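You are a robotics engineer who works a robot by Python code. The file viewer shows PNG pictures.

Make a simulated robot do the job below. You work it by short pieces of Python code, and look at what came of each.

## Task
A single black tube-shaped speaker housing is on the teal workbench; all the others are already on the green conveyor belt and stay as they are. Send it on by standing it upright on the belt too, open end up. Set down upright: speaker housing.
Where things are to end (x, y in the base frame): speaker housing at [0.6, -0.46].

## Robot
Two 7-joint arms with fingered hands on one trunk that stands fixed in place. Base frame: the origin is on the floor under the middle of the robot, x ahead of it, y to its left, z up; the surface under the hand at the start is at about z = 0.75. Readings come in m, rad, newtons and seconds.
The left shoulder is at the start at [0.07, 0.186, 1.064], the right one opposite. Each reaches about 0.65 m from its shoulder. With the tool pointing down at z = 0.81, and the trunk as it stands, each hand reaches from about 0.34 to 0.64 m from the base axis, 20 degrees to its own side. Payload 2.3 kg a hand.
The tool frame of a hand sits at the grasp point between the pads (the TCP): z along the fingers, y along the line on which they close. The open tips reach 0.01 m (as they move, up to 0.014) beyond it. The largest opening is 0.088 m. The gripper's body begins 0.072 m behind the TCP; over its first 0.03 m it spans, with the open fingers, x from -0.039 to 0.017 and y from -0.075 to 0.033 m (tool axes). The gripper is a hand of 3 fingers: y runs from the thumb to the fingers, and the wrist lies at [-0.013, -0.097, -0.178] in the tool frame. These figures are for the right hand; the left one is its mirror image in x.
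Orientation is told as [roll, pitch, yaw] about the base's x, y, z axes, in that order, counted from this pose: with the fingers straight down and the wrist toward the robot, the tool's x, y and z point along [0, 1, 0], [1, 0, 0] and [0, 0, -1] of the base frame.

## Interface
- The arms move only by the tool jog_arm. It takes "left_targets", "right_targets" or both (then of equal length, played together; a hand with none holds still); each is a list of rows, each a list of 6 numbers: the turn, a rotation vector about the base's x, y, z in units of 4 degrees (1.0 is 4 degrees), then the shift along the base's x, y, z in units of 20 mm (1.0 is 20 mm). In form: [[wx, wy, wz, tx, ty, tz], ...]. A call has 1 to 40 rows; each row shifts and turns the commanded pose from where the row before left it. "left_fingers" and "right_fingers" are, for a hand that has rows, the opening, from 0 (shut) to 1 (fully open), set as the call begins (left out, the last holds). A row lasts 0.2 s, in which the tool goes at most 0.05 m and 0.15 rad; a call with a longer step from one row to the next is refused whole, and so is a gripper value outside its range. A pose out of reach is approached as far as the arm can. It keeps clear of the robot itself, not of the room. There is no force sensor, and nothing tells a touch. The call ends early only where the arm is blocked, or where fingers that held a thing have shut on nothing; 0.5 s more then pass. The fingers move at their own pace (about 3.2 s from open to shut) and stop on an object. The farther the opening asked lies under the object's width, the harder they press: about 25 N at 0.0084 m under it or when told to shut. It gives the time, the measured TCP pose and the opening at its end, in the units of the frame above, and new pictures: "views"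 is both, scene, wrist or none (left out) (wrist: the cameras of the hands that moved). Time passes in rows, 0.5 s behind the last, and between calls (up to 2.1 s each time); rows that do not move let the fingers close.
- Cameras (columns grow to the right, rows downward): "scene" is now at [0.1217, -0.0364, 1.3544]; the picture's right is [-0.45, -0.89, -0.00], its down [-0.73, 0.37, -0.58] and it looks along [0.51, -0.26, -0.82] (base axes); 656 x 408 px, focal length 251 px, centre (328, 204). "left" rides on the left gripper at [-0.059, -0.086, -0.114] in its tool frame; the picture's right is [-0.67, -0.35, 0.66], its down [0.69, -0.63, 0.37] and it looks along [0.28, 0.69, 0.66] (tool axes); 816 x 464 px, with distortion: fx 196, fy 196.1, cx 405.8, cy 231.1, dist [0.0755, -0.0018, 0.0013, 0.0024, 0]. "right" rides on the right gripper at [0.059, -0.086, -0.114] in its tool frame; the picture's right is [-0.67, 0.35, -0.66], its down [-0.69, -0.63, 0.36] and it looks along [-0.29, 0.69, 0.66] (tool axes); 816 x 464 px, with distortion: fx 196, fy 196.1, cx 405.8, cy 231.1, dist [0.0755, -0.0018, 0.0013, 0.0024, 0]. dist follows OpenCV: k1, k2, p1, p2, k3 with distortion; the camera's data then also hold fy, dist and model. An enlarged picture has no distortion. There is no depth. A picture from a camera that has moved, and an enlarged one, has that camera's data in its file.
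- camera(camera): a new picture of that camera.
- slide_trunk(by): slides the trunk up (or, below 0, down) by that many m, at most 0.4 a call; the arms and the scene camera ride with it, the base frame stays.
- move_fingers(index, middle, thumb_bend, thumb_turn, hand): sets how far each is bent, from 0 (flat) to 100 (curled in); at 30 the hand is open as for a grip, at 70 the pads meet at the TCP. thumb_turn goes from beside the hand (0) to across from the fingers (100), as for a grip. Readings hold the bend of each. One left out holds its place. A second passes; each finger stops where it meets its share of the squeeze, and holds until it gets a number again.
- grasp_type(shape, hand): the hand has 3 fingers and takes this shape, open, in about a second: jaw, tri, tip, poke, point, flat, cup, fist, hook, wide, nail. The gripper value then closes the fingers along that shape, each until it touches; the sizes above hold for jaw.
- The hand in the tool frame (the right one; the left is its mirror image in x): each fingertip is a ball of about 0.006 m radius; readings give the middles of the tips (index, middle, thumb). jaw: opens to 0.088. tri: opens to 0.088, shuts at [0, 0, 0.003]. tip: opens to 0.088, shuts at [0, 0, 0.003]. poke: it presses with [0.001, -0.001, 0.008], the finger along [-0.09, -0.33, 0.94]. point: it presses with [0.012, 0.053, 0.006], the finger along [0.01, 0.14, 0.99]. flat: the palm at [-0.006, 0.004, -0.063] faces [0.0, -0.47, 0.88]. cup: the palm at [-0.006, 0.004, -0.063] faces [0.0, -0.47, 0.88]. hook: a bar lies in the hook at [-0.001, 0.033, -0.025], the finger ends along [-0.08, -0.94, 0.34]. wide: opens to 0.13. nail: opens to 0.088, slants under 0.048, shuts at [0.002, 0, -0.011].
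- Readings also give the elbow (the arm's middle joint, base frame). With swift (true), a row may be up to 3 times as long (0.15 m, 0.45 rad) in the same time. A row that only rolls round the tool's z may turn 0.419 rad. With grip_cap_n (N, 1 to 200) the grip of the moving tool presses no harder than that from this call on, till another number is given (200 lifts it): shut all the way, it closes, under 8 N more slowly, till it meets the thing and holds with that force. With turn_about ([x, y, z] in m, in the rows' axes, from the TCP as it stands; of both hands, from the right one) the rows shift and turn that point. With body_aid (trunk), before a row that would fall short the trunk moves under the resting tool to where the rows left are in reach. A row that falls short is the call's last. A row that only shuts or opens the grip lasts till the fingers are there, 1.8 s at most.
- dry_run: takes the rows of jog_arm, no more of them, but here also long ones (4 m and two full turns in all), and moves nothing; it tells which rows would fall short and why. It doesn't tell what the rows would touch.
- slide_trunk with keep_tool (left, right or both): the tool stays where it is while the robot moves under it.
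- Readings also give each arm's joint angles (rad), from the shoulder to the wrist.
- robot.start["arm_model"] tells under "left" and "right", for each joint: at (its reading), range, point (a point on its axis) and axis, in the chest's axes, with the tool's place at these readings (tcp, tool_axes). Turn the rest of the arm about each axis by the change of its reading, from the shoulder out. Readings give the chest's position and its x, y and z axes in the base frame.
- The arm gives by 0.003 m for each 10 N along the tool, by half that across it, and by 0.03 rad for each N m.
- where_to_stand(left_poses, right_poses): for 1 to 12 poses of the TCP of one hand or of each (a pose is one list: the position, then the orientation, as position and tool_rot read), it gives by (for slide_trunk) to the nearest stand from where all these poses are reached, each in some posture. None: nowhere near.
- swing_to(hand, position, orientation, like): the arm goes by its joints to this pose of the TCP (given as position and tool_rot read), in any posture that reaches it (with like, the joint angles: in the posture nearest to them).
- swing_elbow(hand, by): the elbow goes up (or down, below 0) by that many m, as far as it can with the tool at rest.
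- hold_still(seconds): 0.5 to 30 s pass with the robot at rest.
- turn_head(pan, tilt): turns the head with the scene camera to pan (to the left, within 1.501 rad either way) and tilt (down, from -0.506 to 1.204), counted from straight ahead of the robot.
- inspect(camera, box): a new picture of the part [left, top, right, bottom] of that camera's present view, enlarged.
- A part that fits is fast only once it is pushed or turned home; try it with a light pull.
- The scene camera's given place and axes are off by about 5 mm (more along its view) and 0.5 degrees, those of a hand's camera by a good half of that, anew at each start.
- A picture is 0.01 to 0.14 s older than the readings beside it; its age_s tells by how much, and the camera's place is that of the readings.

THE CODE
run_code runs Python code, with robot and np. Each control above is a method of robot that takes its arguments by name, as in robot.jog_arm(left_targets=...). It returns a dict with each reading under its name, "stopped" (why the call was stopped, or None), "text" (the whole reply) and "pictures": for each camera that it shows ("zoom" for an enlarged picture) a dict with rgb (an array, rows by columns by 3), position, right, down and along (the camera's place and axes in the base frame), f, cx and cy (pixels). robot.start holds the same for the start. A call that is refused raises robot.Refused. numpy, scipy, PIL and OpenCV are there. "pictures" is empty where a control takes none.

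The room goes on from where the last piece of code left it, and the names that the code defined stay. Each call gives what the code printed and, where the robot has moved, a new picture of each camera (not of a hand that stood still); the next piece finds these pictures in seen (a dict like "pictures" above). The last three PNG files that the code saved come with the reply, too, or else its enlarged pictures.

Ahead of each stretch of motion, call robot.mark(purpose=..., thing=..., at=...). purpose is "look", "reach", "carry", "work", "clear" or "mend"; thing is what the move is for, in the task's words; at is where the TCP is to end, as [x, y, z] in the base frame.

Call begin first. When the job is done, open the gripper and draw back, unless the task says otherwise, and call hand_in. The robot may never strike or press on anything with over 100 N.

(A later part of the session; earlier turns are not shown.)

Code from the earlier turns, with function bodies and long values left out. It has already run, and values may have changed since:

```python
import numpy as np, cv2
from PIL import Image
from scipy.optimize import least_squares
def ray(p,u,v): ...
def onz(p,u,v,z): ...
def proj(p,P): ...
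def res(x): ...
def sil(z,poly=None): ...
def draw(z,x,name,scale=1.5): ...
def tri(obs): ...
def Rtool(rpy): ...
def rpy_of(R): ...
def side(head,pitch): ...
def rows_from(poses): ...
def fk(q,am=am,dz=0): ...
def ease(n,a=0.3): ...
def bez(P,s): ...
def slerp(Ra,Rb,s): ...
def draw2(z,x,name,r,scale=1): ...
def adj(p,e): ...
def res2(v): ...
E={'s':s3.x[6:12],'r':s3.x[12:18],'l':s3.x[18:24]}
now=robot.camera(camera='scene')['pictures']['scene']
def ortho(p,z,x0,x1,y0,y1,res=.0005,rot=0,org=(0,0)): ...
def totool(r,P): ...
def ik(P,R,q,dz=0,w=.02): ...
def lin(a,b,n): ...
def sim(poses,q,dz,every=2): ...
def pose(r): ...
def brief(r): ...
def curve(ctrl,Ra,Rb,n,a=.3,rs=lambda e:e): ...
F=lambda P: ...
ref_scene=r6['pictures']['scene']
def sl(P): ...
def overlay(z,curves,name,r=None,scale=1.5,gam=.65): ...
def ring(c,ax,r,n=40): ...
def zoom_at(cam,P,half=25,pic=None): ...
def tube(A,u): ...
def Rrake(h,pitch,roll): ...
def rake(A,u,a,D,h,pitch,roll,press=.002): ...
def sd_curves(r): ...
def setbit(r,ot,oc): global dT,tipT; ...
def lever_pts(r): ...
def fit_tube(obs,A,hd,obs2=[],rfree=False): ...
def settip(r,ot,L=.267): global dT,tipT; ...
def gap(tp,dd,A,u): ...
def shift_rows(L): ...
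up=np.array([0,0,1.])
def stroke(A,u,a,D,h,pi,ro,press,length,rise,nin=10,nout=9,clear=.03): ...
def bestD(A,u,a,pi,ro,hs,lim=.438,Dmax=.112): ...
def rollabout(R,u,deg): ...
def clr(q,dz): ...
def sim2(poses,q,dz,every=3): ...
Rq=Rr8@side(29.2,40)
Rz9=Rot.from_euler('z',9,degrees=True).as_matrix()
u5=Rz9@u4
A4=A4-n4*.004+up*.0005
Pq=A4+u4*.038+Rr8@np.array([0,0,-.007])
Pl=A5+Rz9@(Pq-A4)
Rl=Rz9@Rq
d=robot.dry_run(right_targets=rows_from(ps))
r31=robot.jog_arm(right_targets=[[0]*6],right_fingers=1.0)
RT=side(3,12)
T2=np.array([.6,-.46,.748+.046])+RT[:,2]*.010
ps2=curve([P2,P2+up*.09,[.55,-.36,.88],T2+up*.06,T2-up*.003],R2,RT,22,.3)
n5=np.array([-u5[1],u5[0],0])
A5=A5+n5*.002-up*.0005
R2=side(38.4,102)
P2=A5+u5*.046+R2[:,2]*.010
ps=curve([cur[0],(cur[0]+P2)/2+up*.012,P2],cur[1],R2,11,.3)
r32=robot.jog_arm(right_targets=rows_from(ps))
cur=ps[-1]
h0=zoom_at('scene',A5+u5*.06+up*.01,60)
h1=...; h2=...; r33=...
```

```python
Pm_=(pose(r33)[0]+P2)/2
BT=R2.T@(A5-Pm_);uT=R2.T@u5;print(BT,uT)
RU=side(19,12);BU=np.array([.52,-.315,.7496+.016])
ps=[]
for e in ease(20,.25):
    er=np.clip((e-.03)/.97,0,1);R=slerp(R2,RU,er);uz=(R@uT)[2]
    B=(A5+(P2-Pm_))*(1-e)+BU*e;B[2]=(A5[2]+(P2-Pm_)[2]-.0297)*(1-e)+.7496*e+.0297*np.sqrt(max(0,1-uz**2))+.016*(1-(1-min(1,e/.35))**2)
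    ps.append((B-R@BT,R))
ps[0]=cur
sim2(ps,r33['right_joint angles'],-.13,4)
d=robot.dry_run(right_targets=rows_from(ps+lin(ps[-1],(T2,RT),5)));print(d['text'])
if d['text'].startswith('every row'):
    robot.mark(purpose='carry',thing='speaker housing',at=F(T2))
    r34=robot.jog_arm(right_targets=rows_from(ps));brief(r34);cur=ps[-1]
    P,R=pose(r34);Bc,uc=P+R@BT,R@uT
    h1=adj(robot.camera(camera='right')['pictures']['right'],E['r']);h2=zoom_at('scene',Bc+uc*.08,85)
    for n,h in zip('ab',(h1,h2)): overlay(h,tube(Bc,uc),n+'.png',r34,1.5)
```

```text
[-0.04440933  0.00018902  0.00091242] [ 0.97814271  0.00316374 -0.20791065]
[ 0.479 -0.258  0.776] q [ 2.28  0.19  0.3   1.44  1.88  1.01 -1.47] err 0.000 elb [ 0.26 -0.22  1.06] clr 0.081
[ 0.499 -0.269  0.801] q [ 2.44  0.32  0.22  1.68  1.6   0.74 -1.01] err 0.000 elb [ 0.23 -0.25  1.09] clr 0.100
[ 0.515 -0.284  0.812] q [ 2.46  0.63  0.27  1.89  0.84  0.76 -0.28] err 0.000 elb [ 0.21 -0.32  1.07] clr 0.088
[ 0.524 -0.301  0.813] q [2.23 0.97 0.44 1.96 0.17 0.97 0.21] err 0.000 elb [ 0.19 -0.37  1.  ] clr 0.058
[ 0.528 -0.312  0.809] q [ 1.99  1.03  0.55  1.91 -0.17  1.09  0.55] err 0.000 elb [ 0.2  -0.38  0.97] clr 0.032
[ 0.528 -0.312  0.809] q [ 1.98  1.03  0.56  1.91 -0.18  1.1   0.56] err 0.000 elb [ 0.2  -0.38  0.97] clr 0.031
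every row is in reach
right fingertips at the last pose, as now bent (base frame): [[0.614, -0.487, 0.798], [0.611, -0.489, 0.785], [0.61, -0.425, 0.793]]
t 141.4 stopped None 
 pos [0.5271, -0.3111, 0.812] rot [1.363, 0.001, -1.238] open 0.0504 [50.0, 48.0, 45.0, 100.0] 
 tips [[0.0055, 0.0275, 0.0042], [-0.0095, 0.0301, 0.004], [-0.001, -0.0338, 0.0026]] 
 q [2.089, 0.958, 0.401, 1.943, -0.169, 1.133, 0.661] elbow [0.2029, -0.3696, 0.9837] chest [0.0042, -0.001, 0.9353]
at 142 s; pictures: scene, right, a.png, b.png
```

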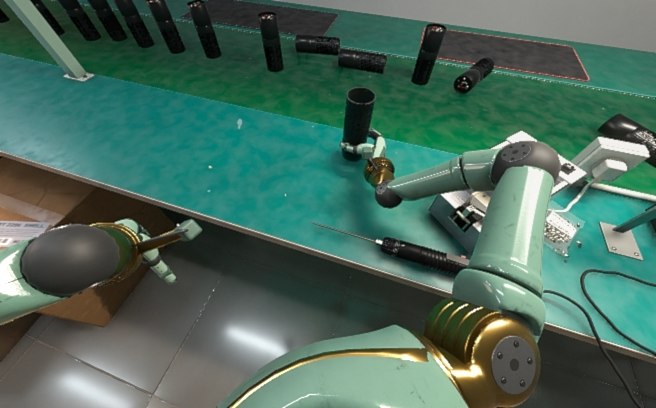

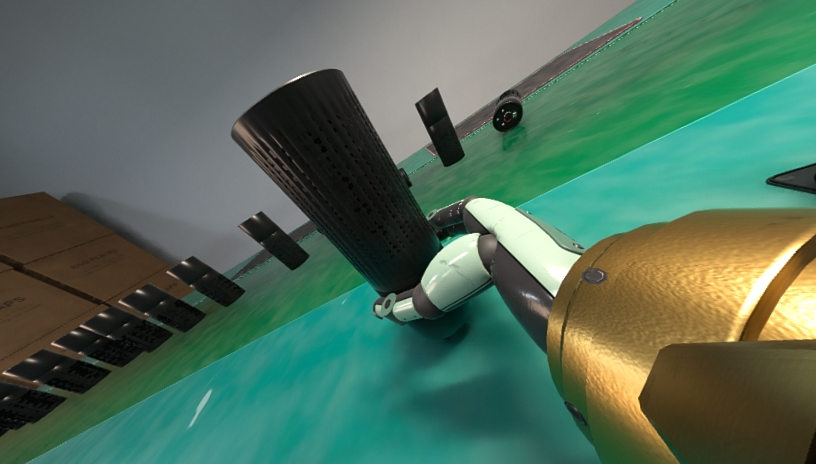

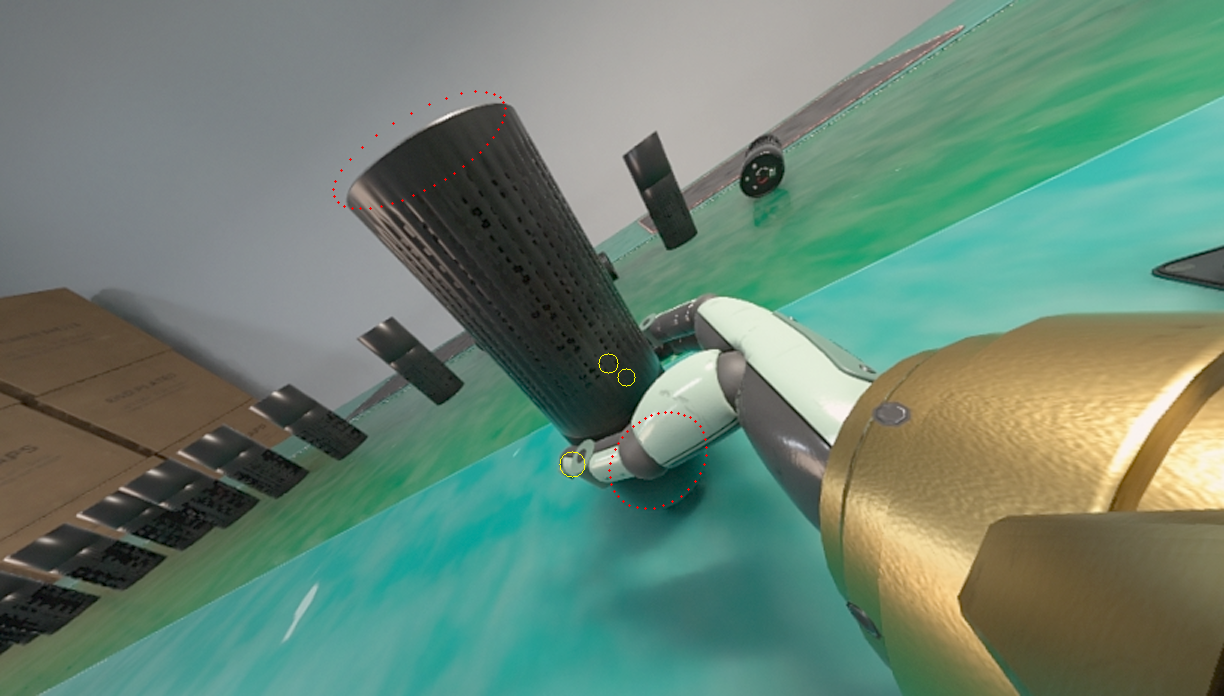

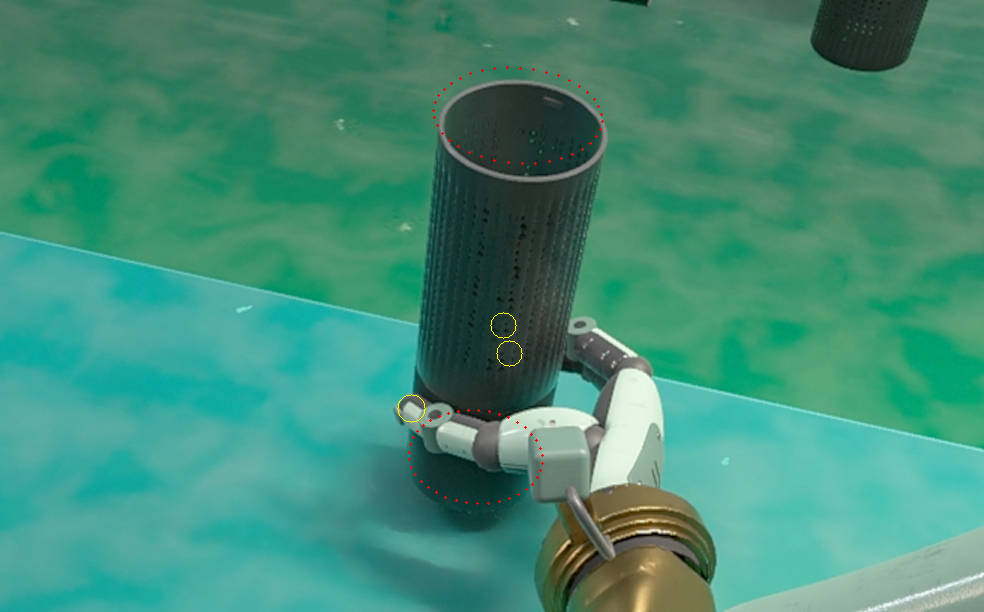

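```python
RT=side(3,12.5)
Bh=np.array([.601,-.46,.748+.011]);Ph=Bh-RT@BT
ps=curve([cur[0],(cur[0]+Ph)/2+up*.006,Ph+up*.006,Ph],cur[1],RT,14,.35)
d=robot.dry_run(right_targets=rows_from(ps)+[[0,0,0,0,0,-.7]]);print(d['text'])
if d['text'].startswith('every row'):
    r35=robot.jog_arm(right_targets=rows_from(ps));brief(r35);cur=ps[-1];print(cur[0])
    P,R=pose(r35);Bc,uc=P+R@BT,R@uT
    h1=zoom_at('right',Bc+uc*.09,230);h2=zoom_at('scene',Bc+uc*.08,75);h3=zoom_at('right',Bc,70)
    for n,h in zip('abc',(h1,h2,h3)): overlay(h,tube(Bc,uc),n+'.png',r35,1.5)
```

```text
every row is in reach
right fingertips at the last pose, as now bent (base frame): [[0.615, -0.487, 0.795], [0.612, -0.489, 0.781], [0.609, -0.425, 0.79]]
t 147.6 stopped None 
 pos [0.6071, -0.4599, 0.8042] rot [1.352, -0.002, -1.517] open 0.0516 [50.0, 49.0, 44.0, 100.0] 
 tips [[0.0055, 0.0275, 0.0042], [-0.0094, 0.0283, 0.0024], [0.0001, -0.0341, 0.004]] 
 q [1.756, 0.745, 0.483, 0.983, 0.082, 0.649, 0.768] elbow [0.2459, -0.3333, 0.9474] chest [0.0063, -0.0009, 0.9351]
[ 0.6096993  -0.45935481  0.80255414]
at 148 s; pictures: scene, right, a.png, b.png, c.png
```

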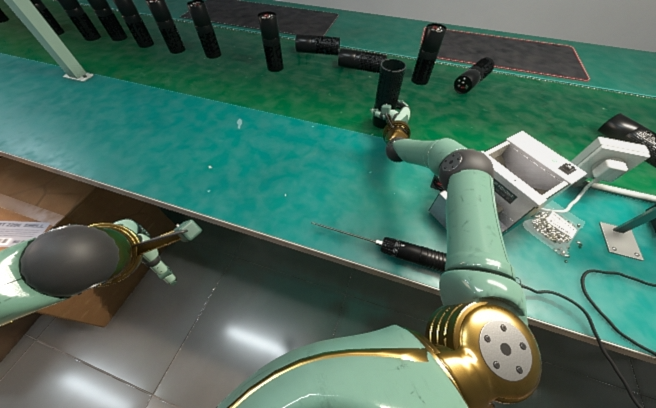

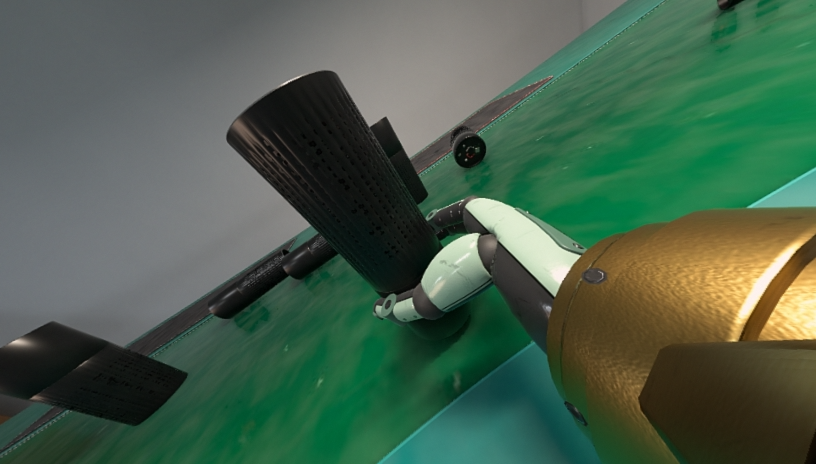

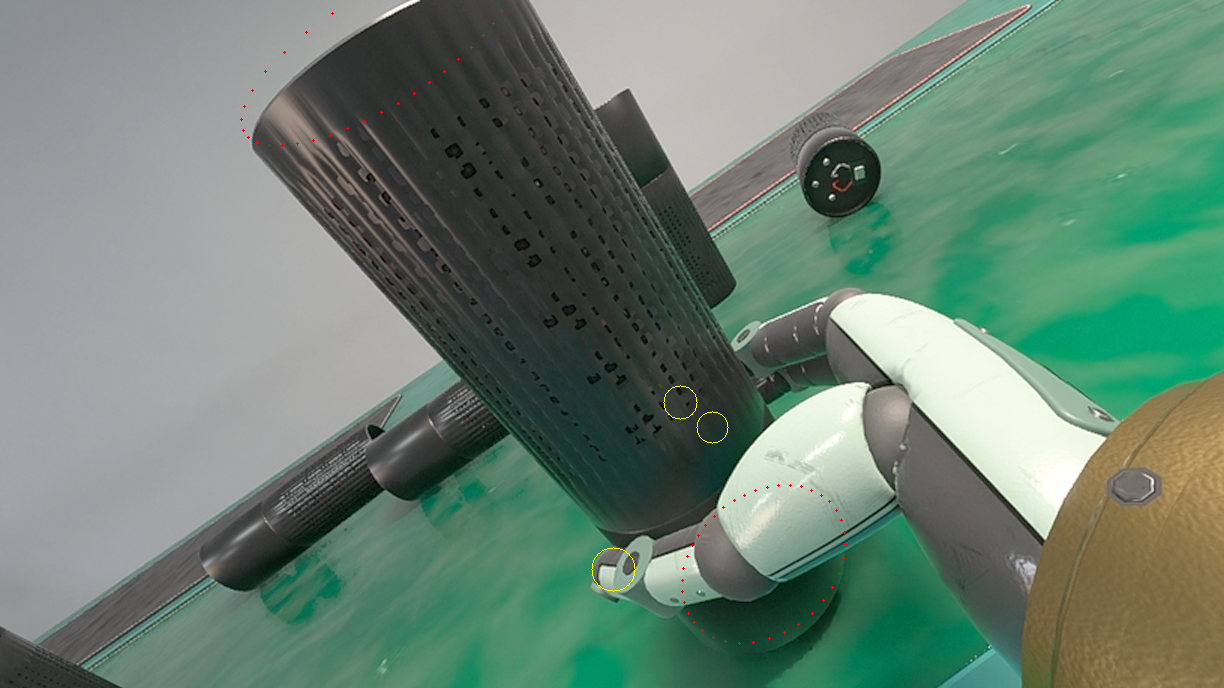

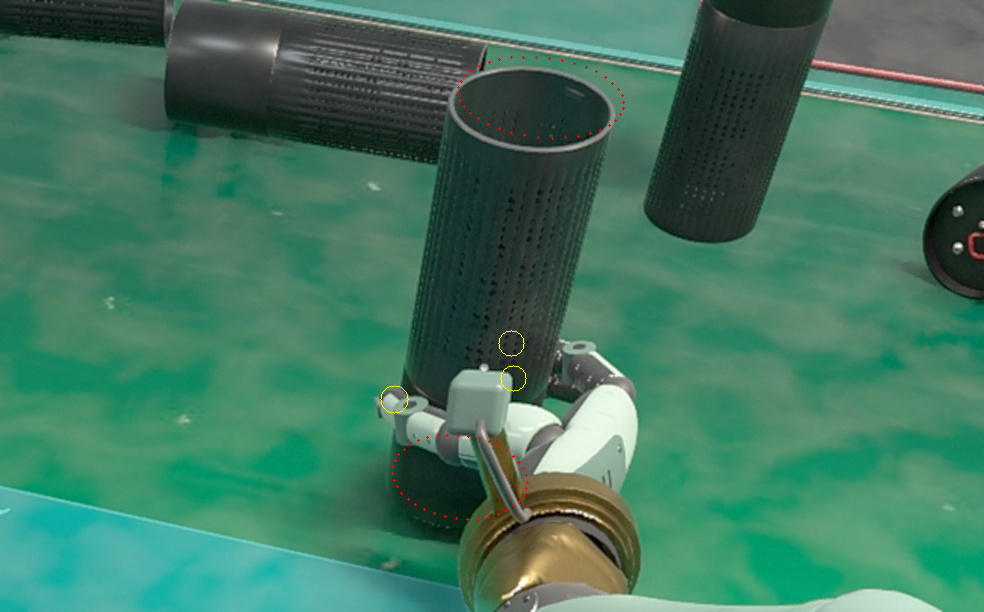

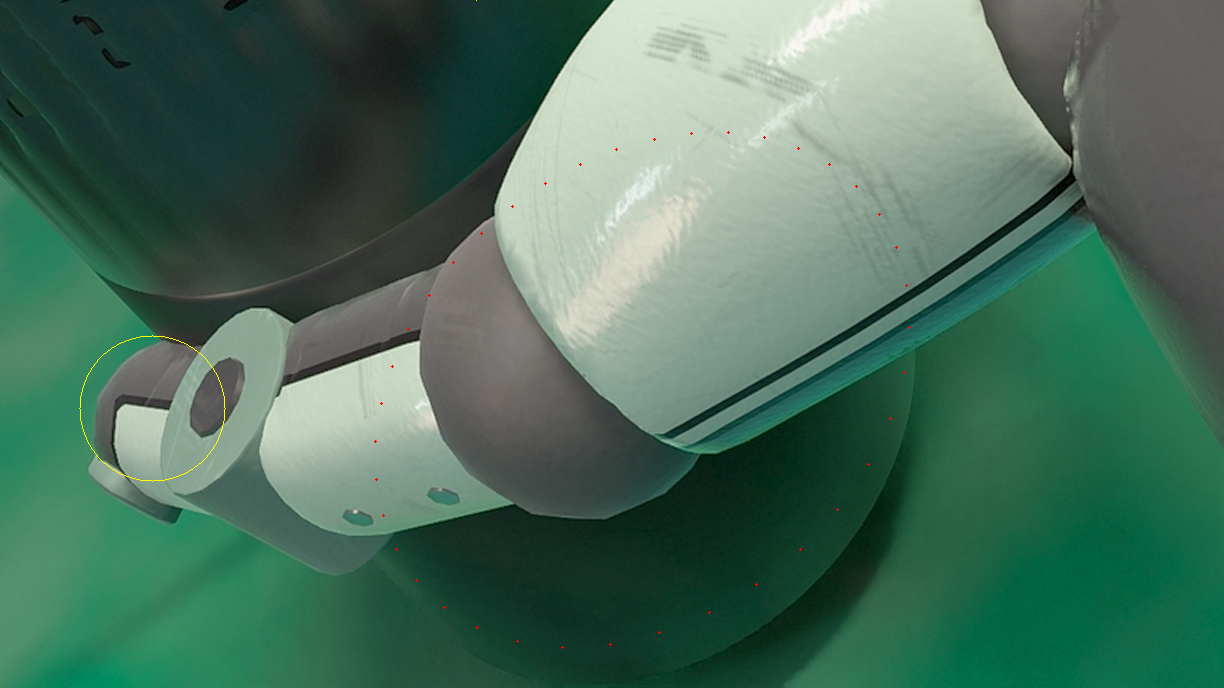

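```python
def fit_up(bot,top,B):
    def f(v):
        u=np.array([v[3],v[4],1]);u/=np.linalg.norm(u);o=[]
        for ob,c in((bot,v[:3]),(top,v[:3]+u*v[5])):
            for p,s,pts in ob:
                Q=proj(p,ring(c,u,.0297,720));k=np.linalg.norm(proj(p,c+p['right']*.001)-proj(p,c))
                for q in np.array(pts)/s:
                    a,b=Q[:-1],Q[1:];t=np.clip(((q-a)*(b-a)).sum(1)/((b-a)**2).sum(1),0,1);o.append(np.linalg.norm(a+(b-a)*t[:,None]-q,axis=1).min()/k)
        return np.r_[o,(v[5]-.163)/.001]
    s=least_squares(f,[*B,0,0,.163],x_scale=[.001,.001,.001,.01,.01,.001]);print(s.x[:3].round(4),'tilt deg',np.degrees(s.x[3:5]).round(1),'L %.4f rms %.2f'%(s.x[5],np.sqrt((s.fun**2).mean())));return s.x
rp=adj(robot.camera(camera='right')['pictures']['right'],E['r'])
v=fit_up([(h3,1.5,[(914,370),(885,480),(820,580),(700,660),(580,686),(470,657),(400,590)]),(h2,1.5,[(388,490),(405,515),(445,527)])],
 [(h2,1.5,[(449,103),(470,77),(520,67),(580,78),(616,117),(595,141),(540,152),(480,138)]),(rp,1,[(226,137),(245,110),(290,81),(325,70),(336,73)]),(h1,1.5,[(252,140),(290,82),(370,25)])],Bc-up*.003)
```

```text
[ 0.5998 -0.4591  0.7559] tilt deg [0.  0.5] L 0.1639 rms 0.54
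at 148 s; pictures: none, as the robot has not moved
```

```python
robot.mark(purpose='carry',thing='speaker housing',at=F(cur[0]-up*.008))
r36=robot.jog_arm(right_targets=shift_rows([-up*.002,-up*.003,-up*.002,-up*.001]));brief(r36);cur=(cur[0]-up*.008,cur[1])
endP=np.array([.50,-.40,.92])
robot.mark(purpose='clear',thing='speaker housing',at=F(endP))
r37=robot.jog_arm(right_targets=[[0]*6],right_fingers=1.0);brief(r37)
Bf=np.array([.6,-.46,.7485])
h1=adj(robot.camera(camera='right')['pictures']['right'],E['r']);h2=zoom_at('scene',Bf+up*.08,75)
for n,h in zip('ab',(h1,h2)): overlay(h,tube(Bf,up),n+'.png',r37,1.5)
```

```text
t 149.1 stopped None 
 pos [0.6069, -0.4589, 0.7963] rot [1.35, -0.002, -1.517] open 0.0498 [50.0, 49.0, 46.0, 100.0] 
 tips [[0.0055, 0.0275, 0.0042], [-0.0094, 0.0283, 0.0024], [0.0007, -0.0338, 0.002]] 
 q [1.719, 0.737, 0.494, 0.956, 0.065, 0.649, 0.796] elbow [0.2503, -0.3348, 0.9419] chest [0.0063, -0.0009, 0.9351]
t 150.7 stopped None 
 pos [0.6066, -0.459, 0.7967] rot [1.35, -0.002, -1.517] open 0.0852 [31.0, 30.0, 32.0, 97.0] 
 tips [[0.0052, 0.0471, 0.0017], [-0.0093, 0.0492, 0.003], [0.0004, -0.0507, 0.0011]] 
 q [1.717, 0.737, 0.494, 0.953, 0.066, 0.648, 0.794] elbow [0.2503, -0.3348, 0.9419] chest [0.0059, -0.0006, 0.9351]
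at 151 s; pictures: scene, right, a.png, b.png
```

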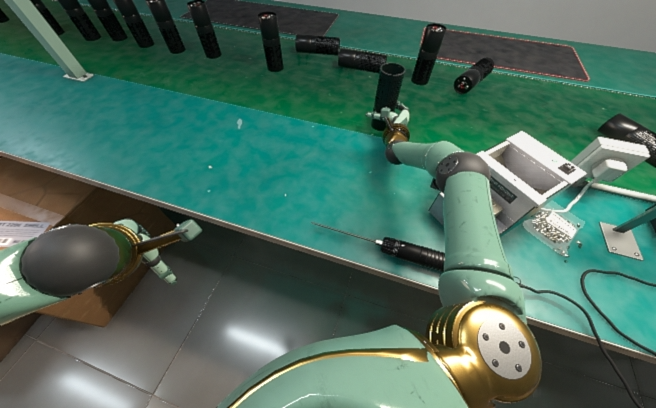

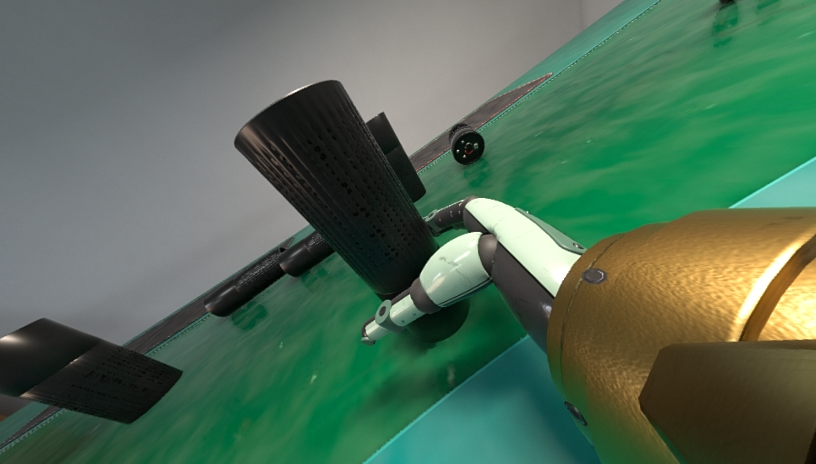

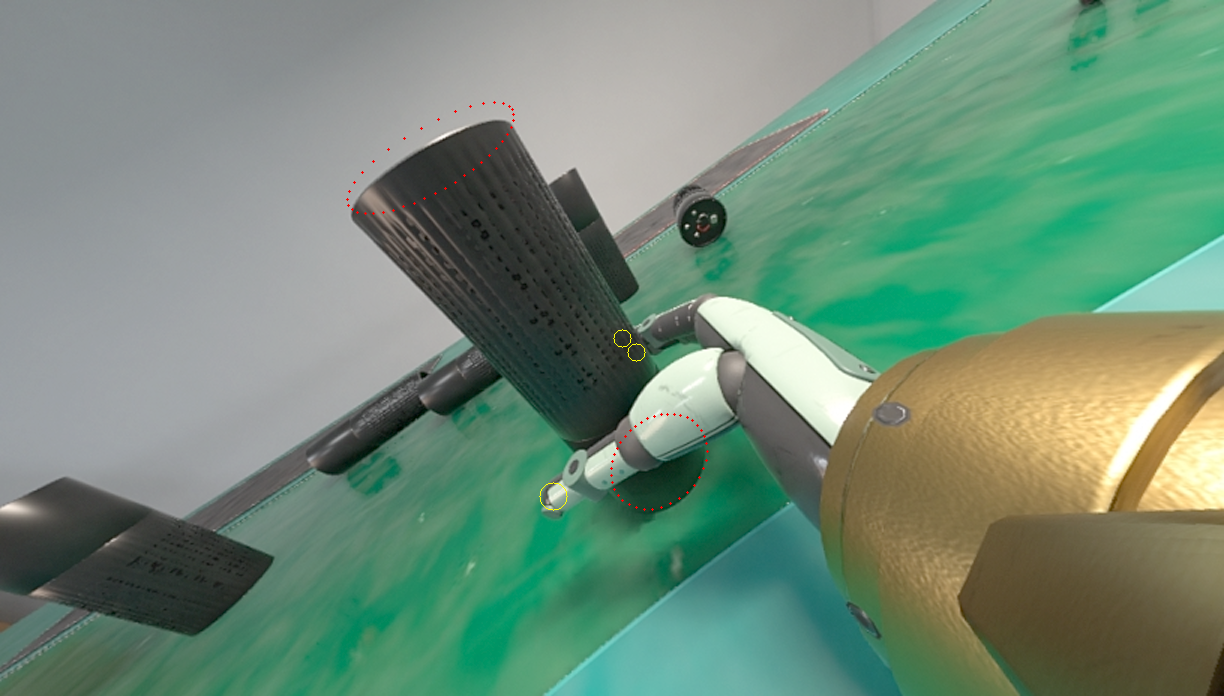

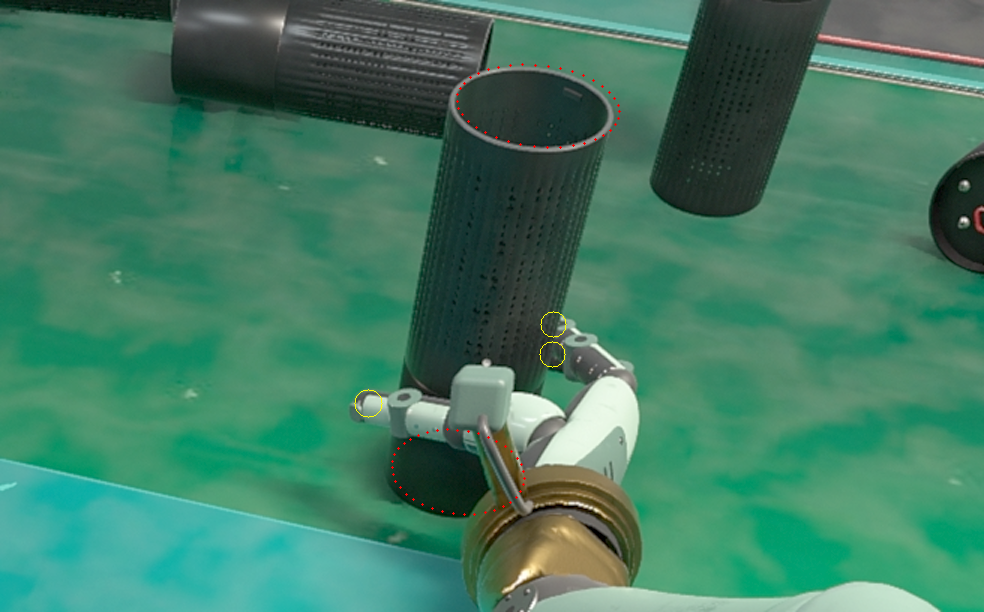

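```python
endP=np.array([.49,-.35,.885]);RE=side(8,25)
ps=curve([cur[0],cur[0]+[-.06,-.004,.025],cur[0]+[-.095,.005,.06],endP],cur[1],RE,13,.35,rs=lambda e:np.clip((e-.15)/.85,0,1))
sim2(ps,r37['right_joint angles'],-.13,2)
hp=np.array([[.005,.048,.002],[-.009,.049,.003],[0,-.05,.001],[.008,.04,-.014],[0,-.044,-.015]])
print([round(float(np.min(np.linalg.norm((P+hp@R.T)[:,:2]-[.6,-.459],axis=1))-.036),3) for P,R in ps])
d=robot.dry_run(right_targets=rows_from(ps));print(d['text'])
q=r37['right_joint angles'];mc=9
for P,R in ps: q,_=ik(P,R,q,-.13);mc=min(mc,clr(q,-.13))
print(mc)
if d['text'].startswith('every row') and mc>.015:
    robot.mark(purpose='clear',thing='speaker housing',at=F(endP))
    r38=robot.jog_arm(right_targets=rows_from(ps));brief(r38);cur=ps[-1]
    h1=zoom_at('right',Bf+up*.08,110);h2=zoom_at('scene',Bf+up*.08,75)
    for n,h in zip('ab',(h1,h2)): overlay(h,tube(Bf,up),n+'.png',None,1.25)
    fin=adj(robot.camera(camera='scene')['pictures']['scene'],E['s'])
    b2=adj(robot.inspect(camera='scene',box=[500,185,620,285])['pictures']['zoom'],E['s'])
    Image.fromarray(np.hstack([ortho(p,.752,-.06,.22,-.72,-.46,res=.0006) for p in(T2,b2)])).save('c.png')
```

```text
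[ 0.607 -0.46   0.796] q [1.68 0.72 0.5  0.89 0.08 0.61 0.8 ] err 0.000 elb [ 0.25 -0.33  0.93] clr 0.013
[ 0.588 -0.46   0.805] q [1.81 0.81 0.47 1.11 0.03 0.7  0.77] err 0.000 elb [ 0.24 -0.34  0.95] clr 0.010
[ 0.552 -0.454  0.826] q [2.1  0.97 0.35 1.45 0.04 0.79 0.61] err 0.000 elb [ 0.2  -0.37  0.98] clr 0.011
[ 0.52  -0.428  0.852] q [2.45 1.05 0.18 1.76 0.16 0.87 0.39] err 0.000 elb [ 0.16 -0.38  1.01] clr 0.027
[ 0.501 -0.389  0.872] q [2.65 0.99 0.1  1.97 0.33 0.96 0.26] err 0.000 elb [ 0.15 -0.38  1.04] clr 0.060
[ 0.492 -0.36   0.882] q [2.71 0.93 0.13 2.08 0.45 1.03 0.22] err 0.000 elb [ 0.15 -0.37  1.05] clr 0.078
[ 0.49  -0.35   0.885] q [2.72 0.91 0.15 2.1  0.5  1.05 0.2 ] err 0.000 elb [ 0.15 -0.36  1.06] clr 0.085
[0.005, 0.005, 0.007, 0.011, 0.017, 0.024, 0.031, 0.037, 0.046, 0.056, 0.066, 0.074, 0.079, 0.081]
every row is in reach
right fingertips at the last pose, as now bent (base frame): [[0.5, -0.395, 0.89], [0.494, -0.399, 0.878], [0.482, -0.3, 0.887]]
0.009259268761205489
at 151 s; pictures: scene
```

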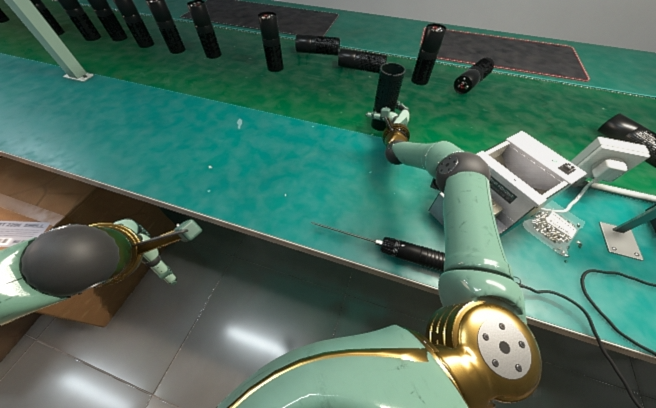

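```python
endP=np.array([.50,-.37,.91]);RE=side(0,25)
ps=curve([cur[0],cur[0]+[-.042,-.003,.05],cur[0]+[-.085,.008,.09],endP],cur[1],RE,13,.35,rs=lambda e:np.clip((e-.1)/.9,0,1))
print([round(float(np.min(np.linalg.norm((P+hp@R.T)[:,:2]-[.6,-.459],axis=1))-.036),3) for P,R in ps])
d=robot.dry_run(right_targets=rows_from(ps));print(d['text'])
q=r37['right_joint angles'];cl=[]
for P,R in ps: q,_=ik(P,R,q,-.13);cl.append(clr(q,-.13))
print(np.round(cl,3))
if d['text'].startswith('every row') and min(cl)>=cl[0]-.0005:
    robot.mark(purpose='clear',thing='speaker housing',at=F(endP))
    r38=robot.jog_arm(right_targets=rows_from(ps));brief(r38);cur=ps[-1]
    h1=zoom_at('right',Bf+up*.08,130);h2=zoom_at('scene',Bf+up*.08,75)
    for n,h in zip('ab',(h1,h2)): overlay(h,tube(Bf,up),n+'.png',None,1.25)
    fin=adj(robot.camera(camera='scene')['pictures']['scene'],E['s'])
    b2=adj(robot.inspect(camera='scene',box=[500,185,620,285])['pictures']['zoom'],E['s'])
    Image.fromarray(np.hstack([ortho(p,.752,-.06,.22,-.72,-.46,res=.0006) for p in(T2,adj(seen['scene'],E['s']),b2)])).save('c.png')
```

```text
[0.005, 0.005, 0.006, 0.008, 0.013, 0.016, 0.021, 0.028, 0.036, 0.046, 0.055, 0.062, 0.067, 0.068]
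every row is in reach
right fingertips at the last pose, as now bent (base frame): [[0.504, -0.417, 0.915], [0.498, -0.42, 0.903], [0.5, -0.32, 0.911]]
[0.014 0.014 0.016 0.018 0.024 0.034 0.04  0.052 0.069 0.085 0.095 0.102
 0.106 0.108]
t 154.6 stopped None 
 pos [0.4992, -0.3696, 0.9129] rot [1.136, -0.002, -1.566] open 0.0853 [31.0, 30.0, 32.0, 97.0] 
 tips [[0.0052, 0.0471, 0.0017], [-0.0093, 0.0492, 0.003], [0.0004, -0.0507, 0.0011]] 
 q [2.738, 0.808, 0.188, 2.011, 0.698, 1.094, 0.162] elbow [0.1551, -0.3464, 1.0758] chest [0.004, -0.0015, 0.934]
Traceback (most recent call last):
  File "code62", line 16, in <module>
    Image.fromarray(np.hstack([ortho(p,.752,-.06,.22,-.72,-.46,res=.0006) for p in(T2,adj(seen['scene'],E['s']),b2)])).save('c.png')
                               ~~~~~^^^^^^^^^^^^^^^^^^^^^^^^^^^^^^^^^^^^^
  File "code16", line 5, in ortho
    P=np.stack([org[0]+c*A-s*B,org[1]+s*A+c*B,z+0*A],-1).reshape(-1,3)-p['position']
                                                                       ~^^^^^^^^^^^^
IndexError: only integers, slices (`:`), ellipsis (`...`), numpy.newaxis (`None`) and integer or boolean arrays are valid indices
at 156 s; pictures: scene, right, a.png, b.png
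```

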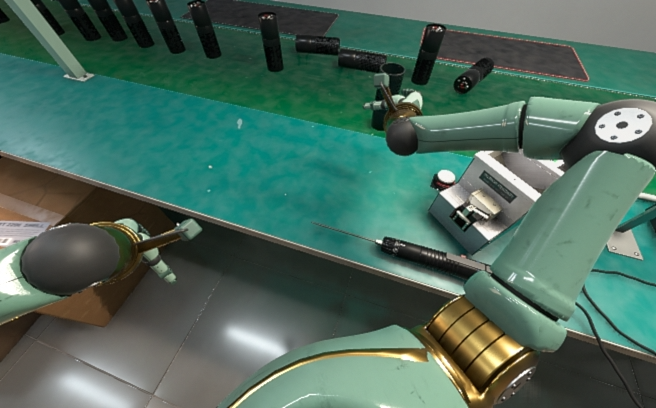

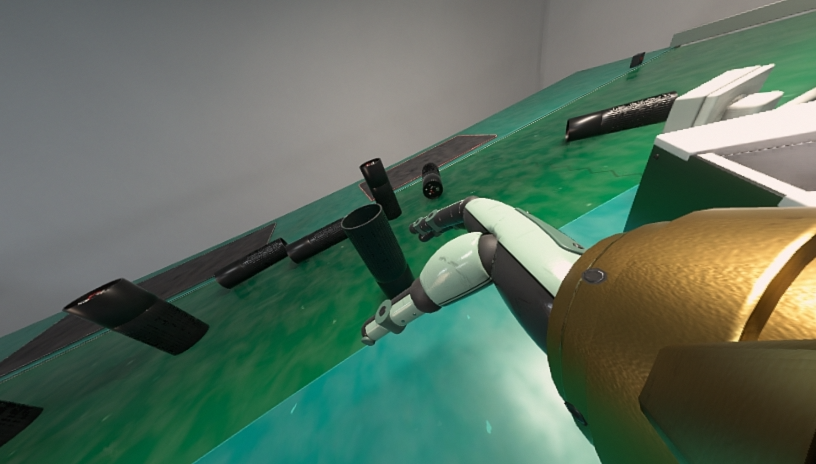

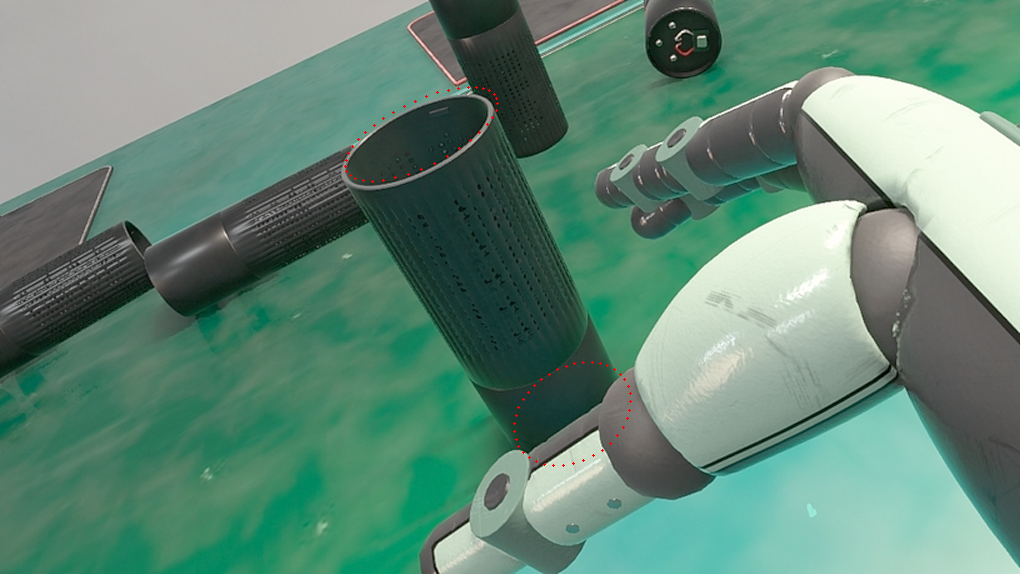

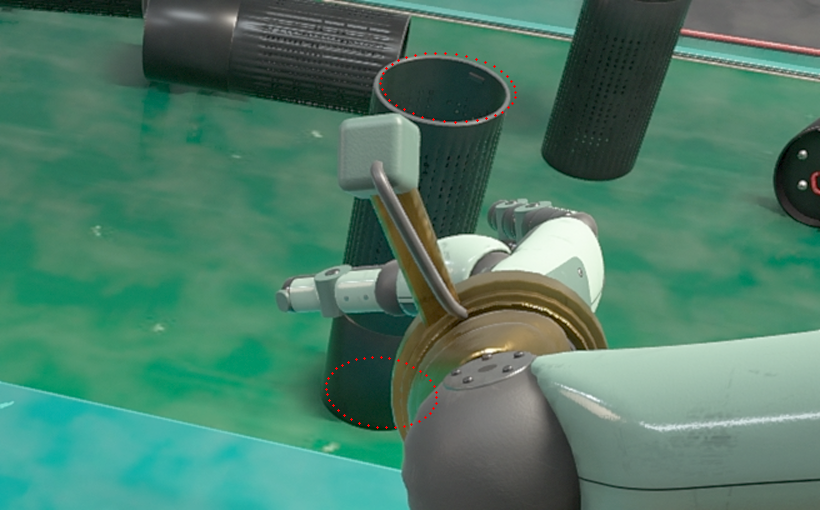

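```python
fin=adj(robot.camera(camera='scene')['pictures']['scene'],E['s'])
print('housing rim centre',onz(h2,442/1.25,91/1.25,.911))
print('bag centre before',onz(adj(now,E['s']),524,264,.755).round(3),'last seen',onz(fin,553,228,.755).round(3))
print('screwdriver tip',sl(onz(fin,314,223,.764)),'chuck',sl(onz(fin,379,242,.767)),'(was 0,0 and -0.144,0)')
print('speaker driver',onz(adj(ref_scene,E['s']),412,233,.79).round(3),onz(fin,446,176,.79).round(3))
Image.fromarray(np.hstack([ortho(p,.76,-.15,1.2,-1.05,.1,res=.002) for p in(adj(ref_scene,E['s']),fin)])).save('a.png')
overlay(adj(robot.inspect(camera='scene',box=[370,150,656,380])['pictures']['zoom'],E['s']),[],'b.png',None,1.5,.8)
```

```text
housing rim centre [ 0.59832871 -0.45613521  0.911     ]
bag centre before [ 0.11  -0.585  0.755] last seen [ 0.139 -0.59   0.755]
screwdriver tip [ 0.0107 -0.0164  0.764 ] chuck [-0.1288 -0.0148  0.767 ] (was 0,0 and -0.144,0)
speaker driver [ 0.337 -0.451  0.79 ] [ 0.337 -0.452  0.79 ]
at 158 s; pictures: a.png, b.png
```

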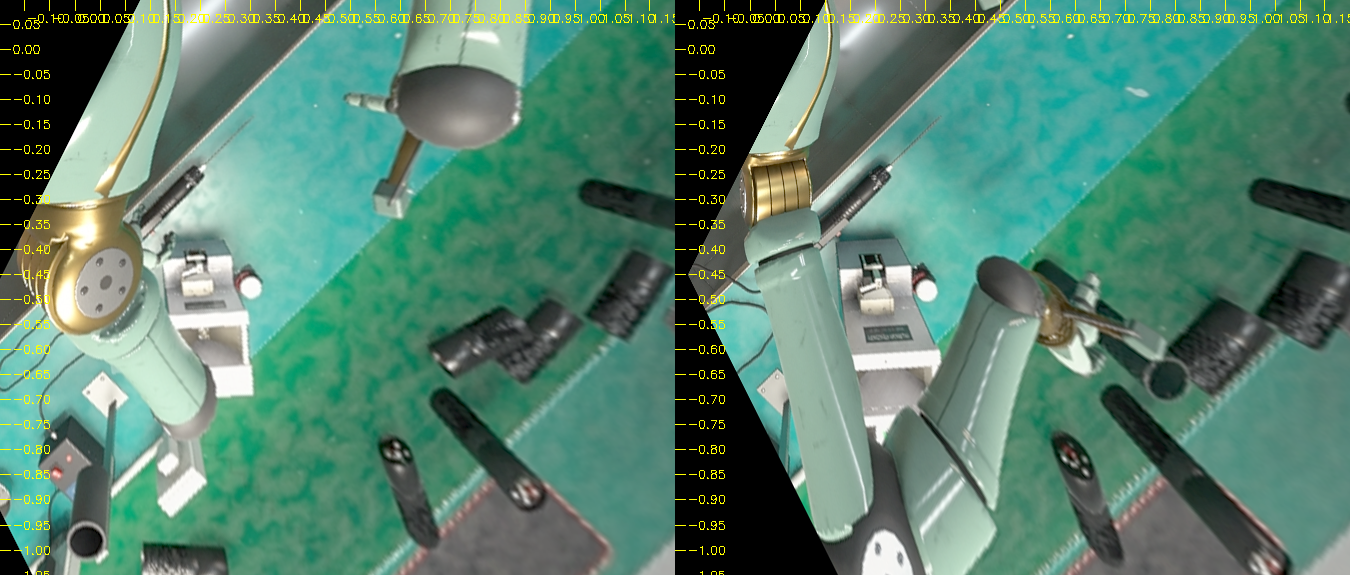

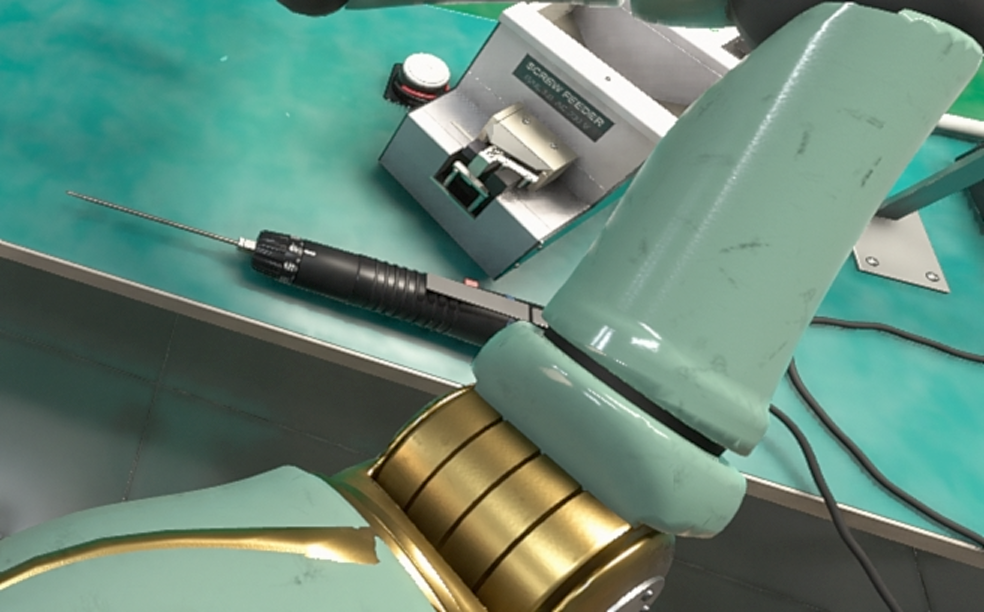

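Request:
hand_in()

```text
Handed in.
```

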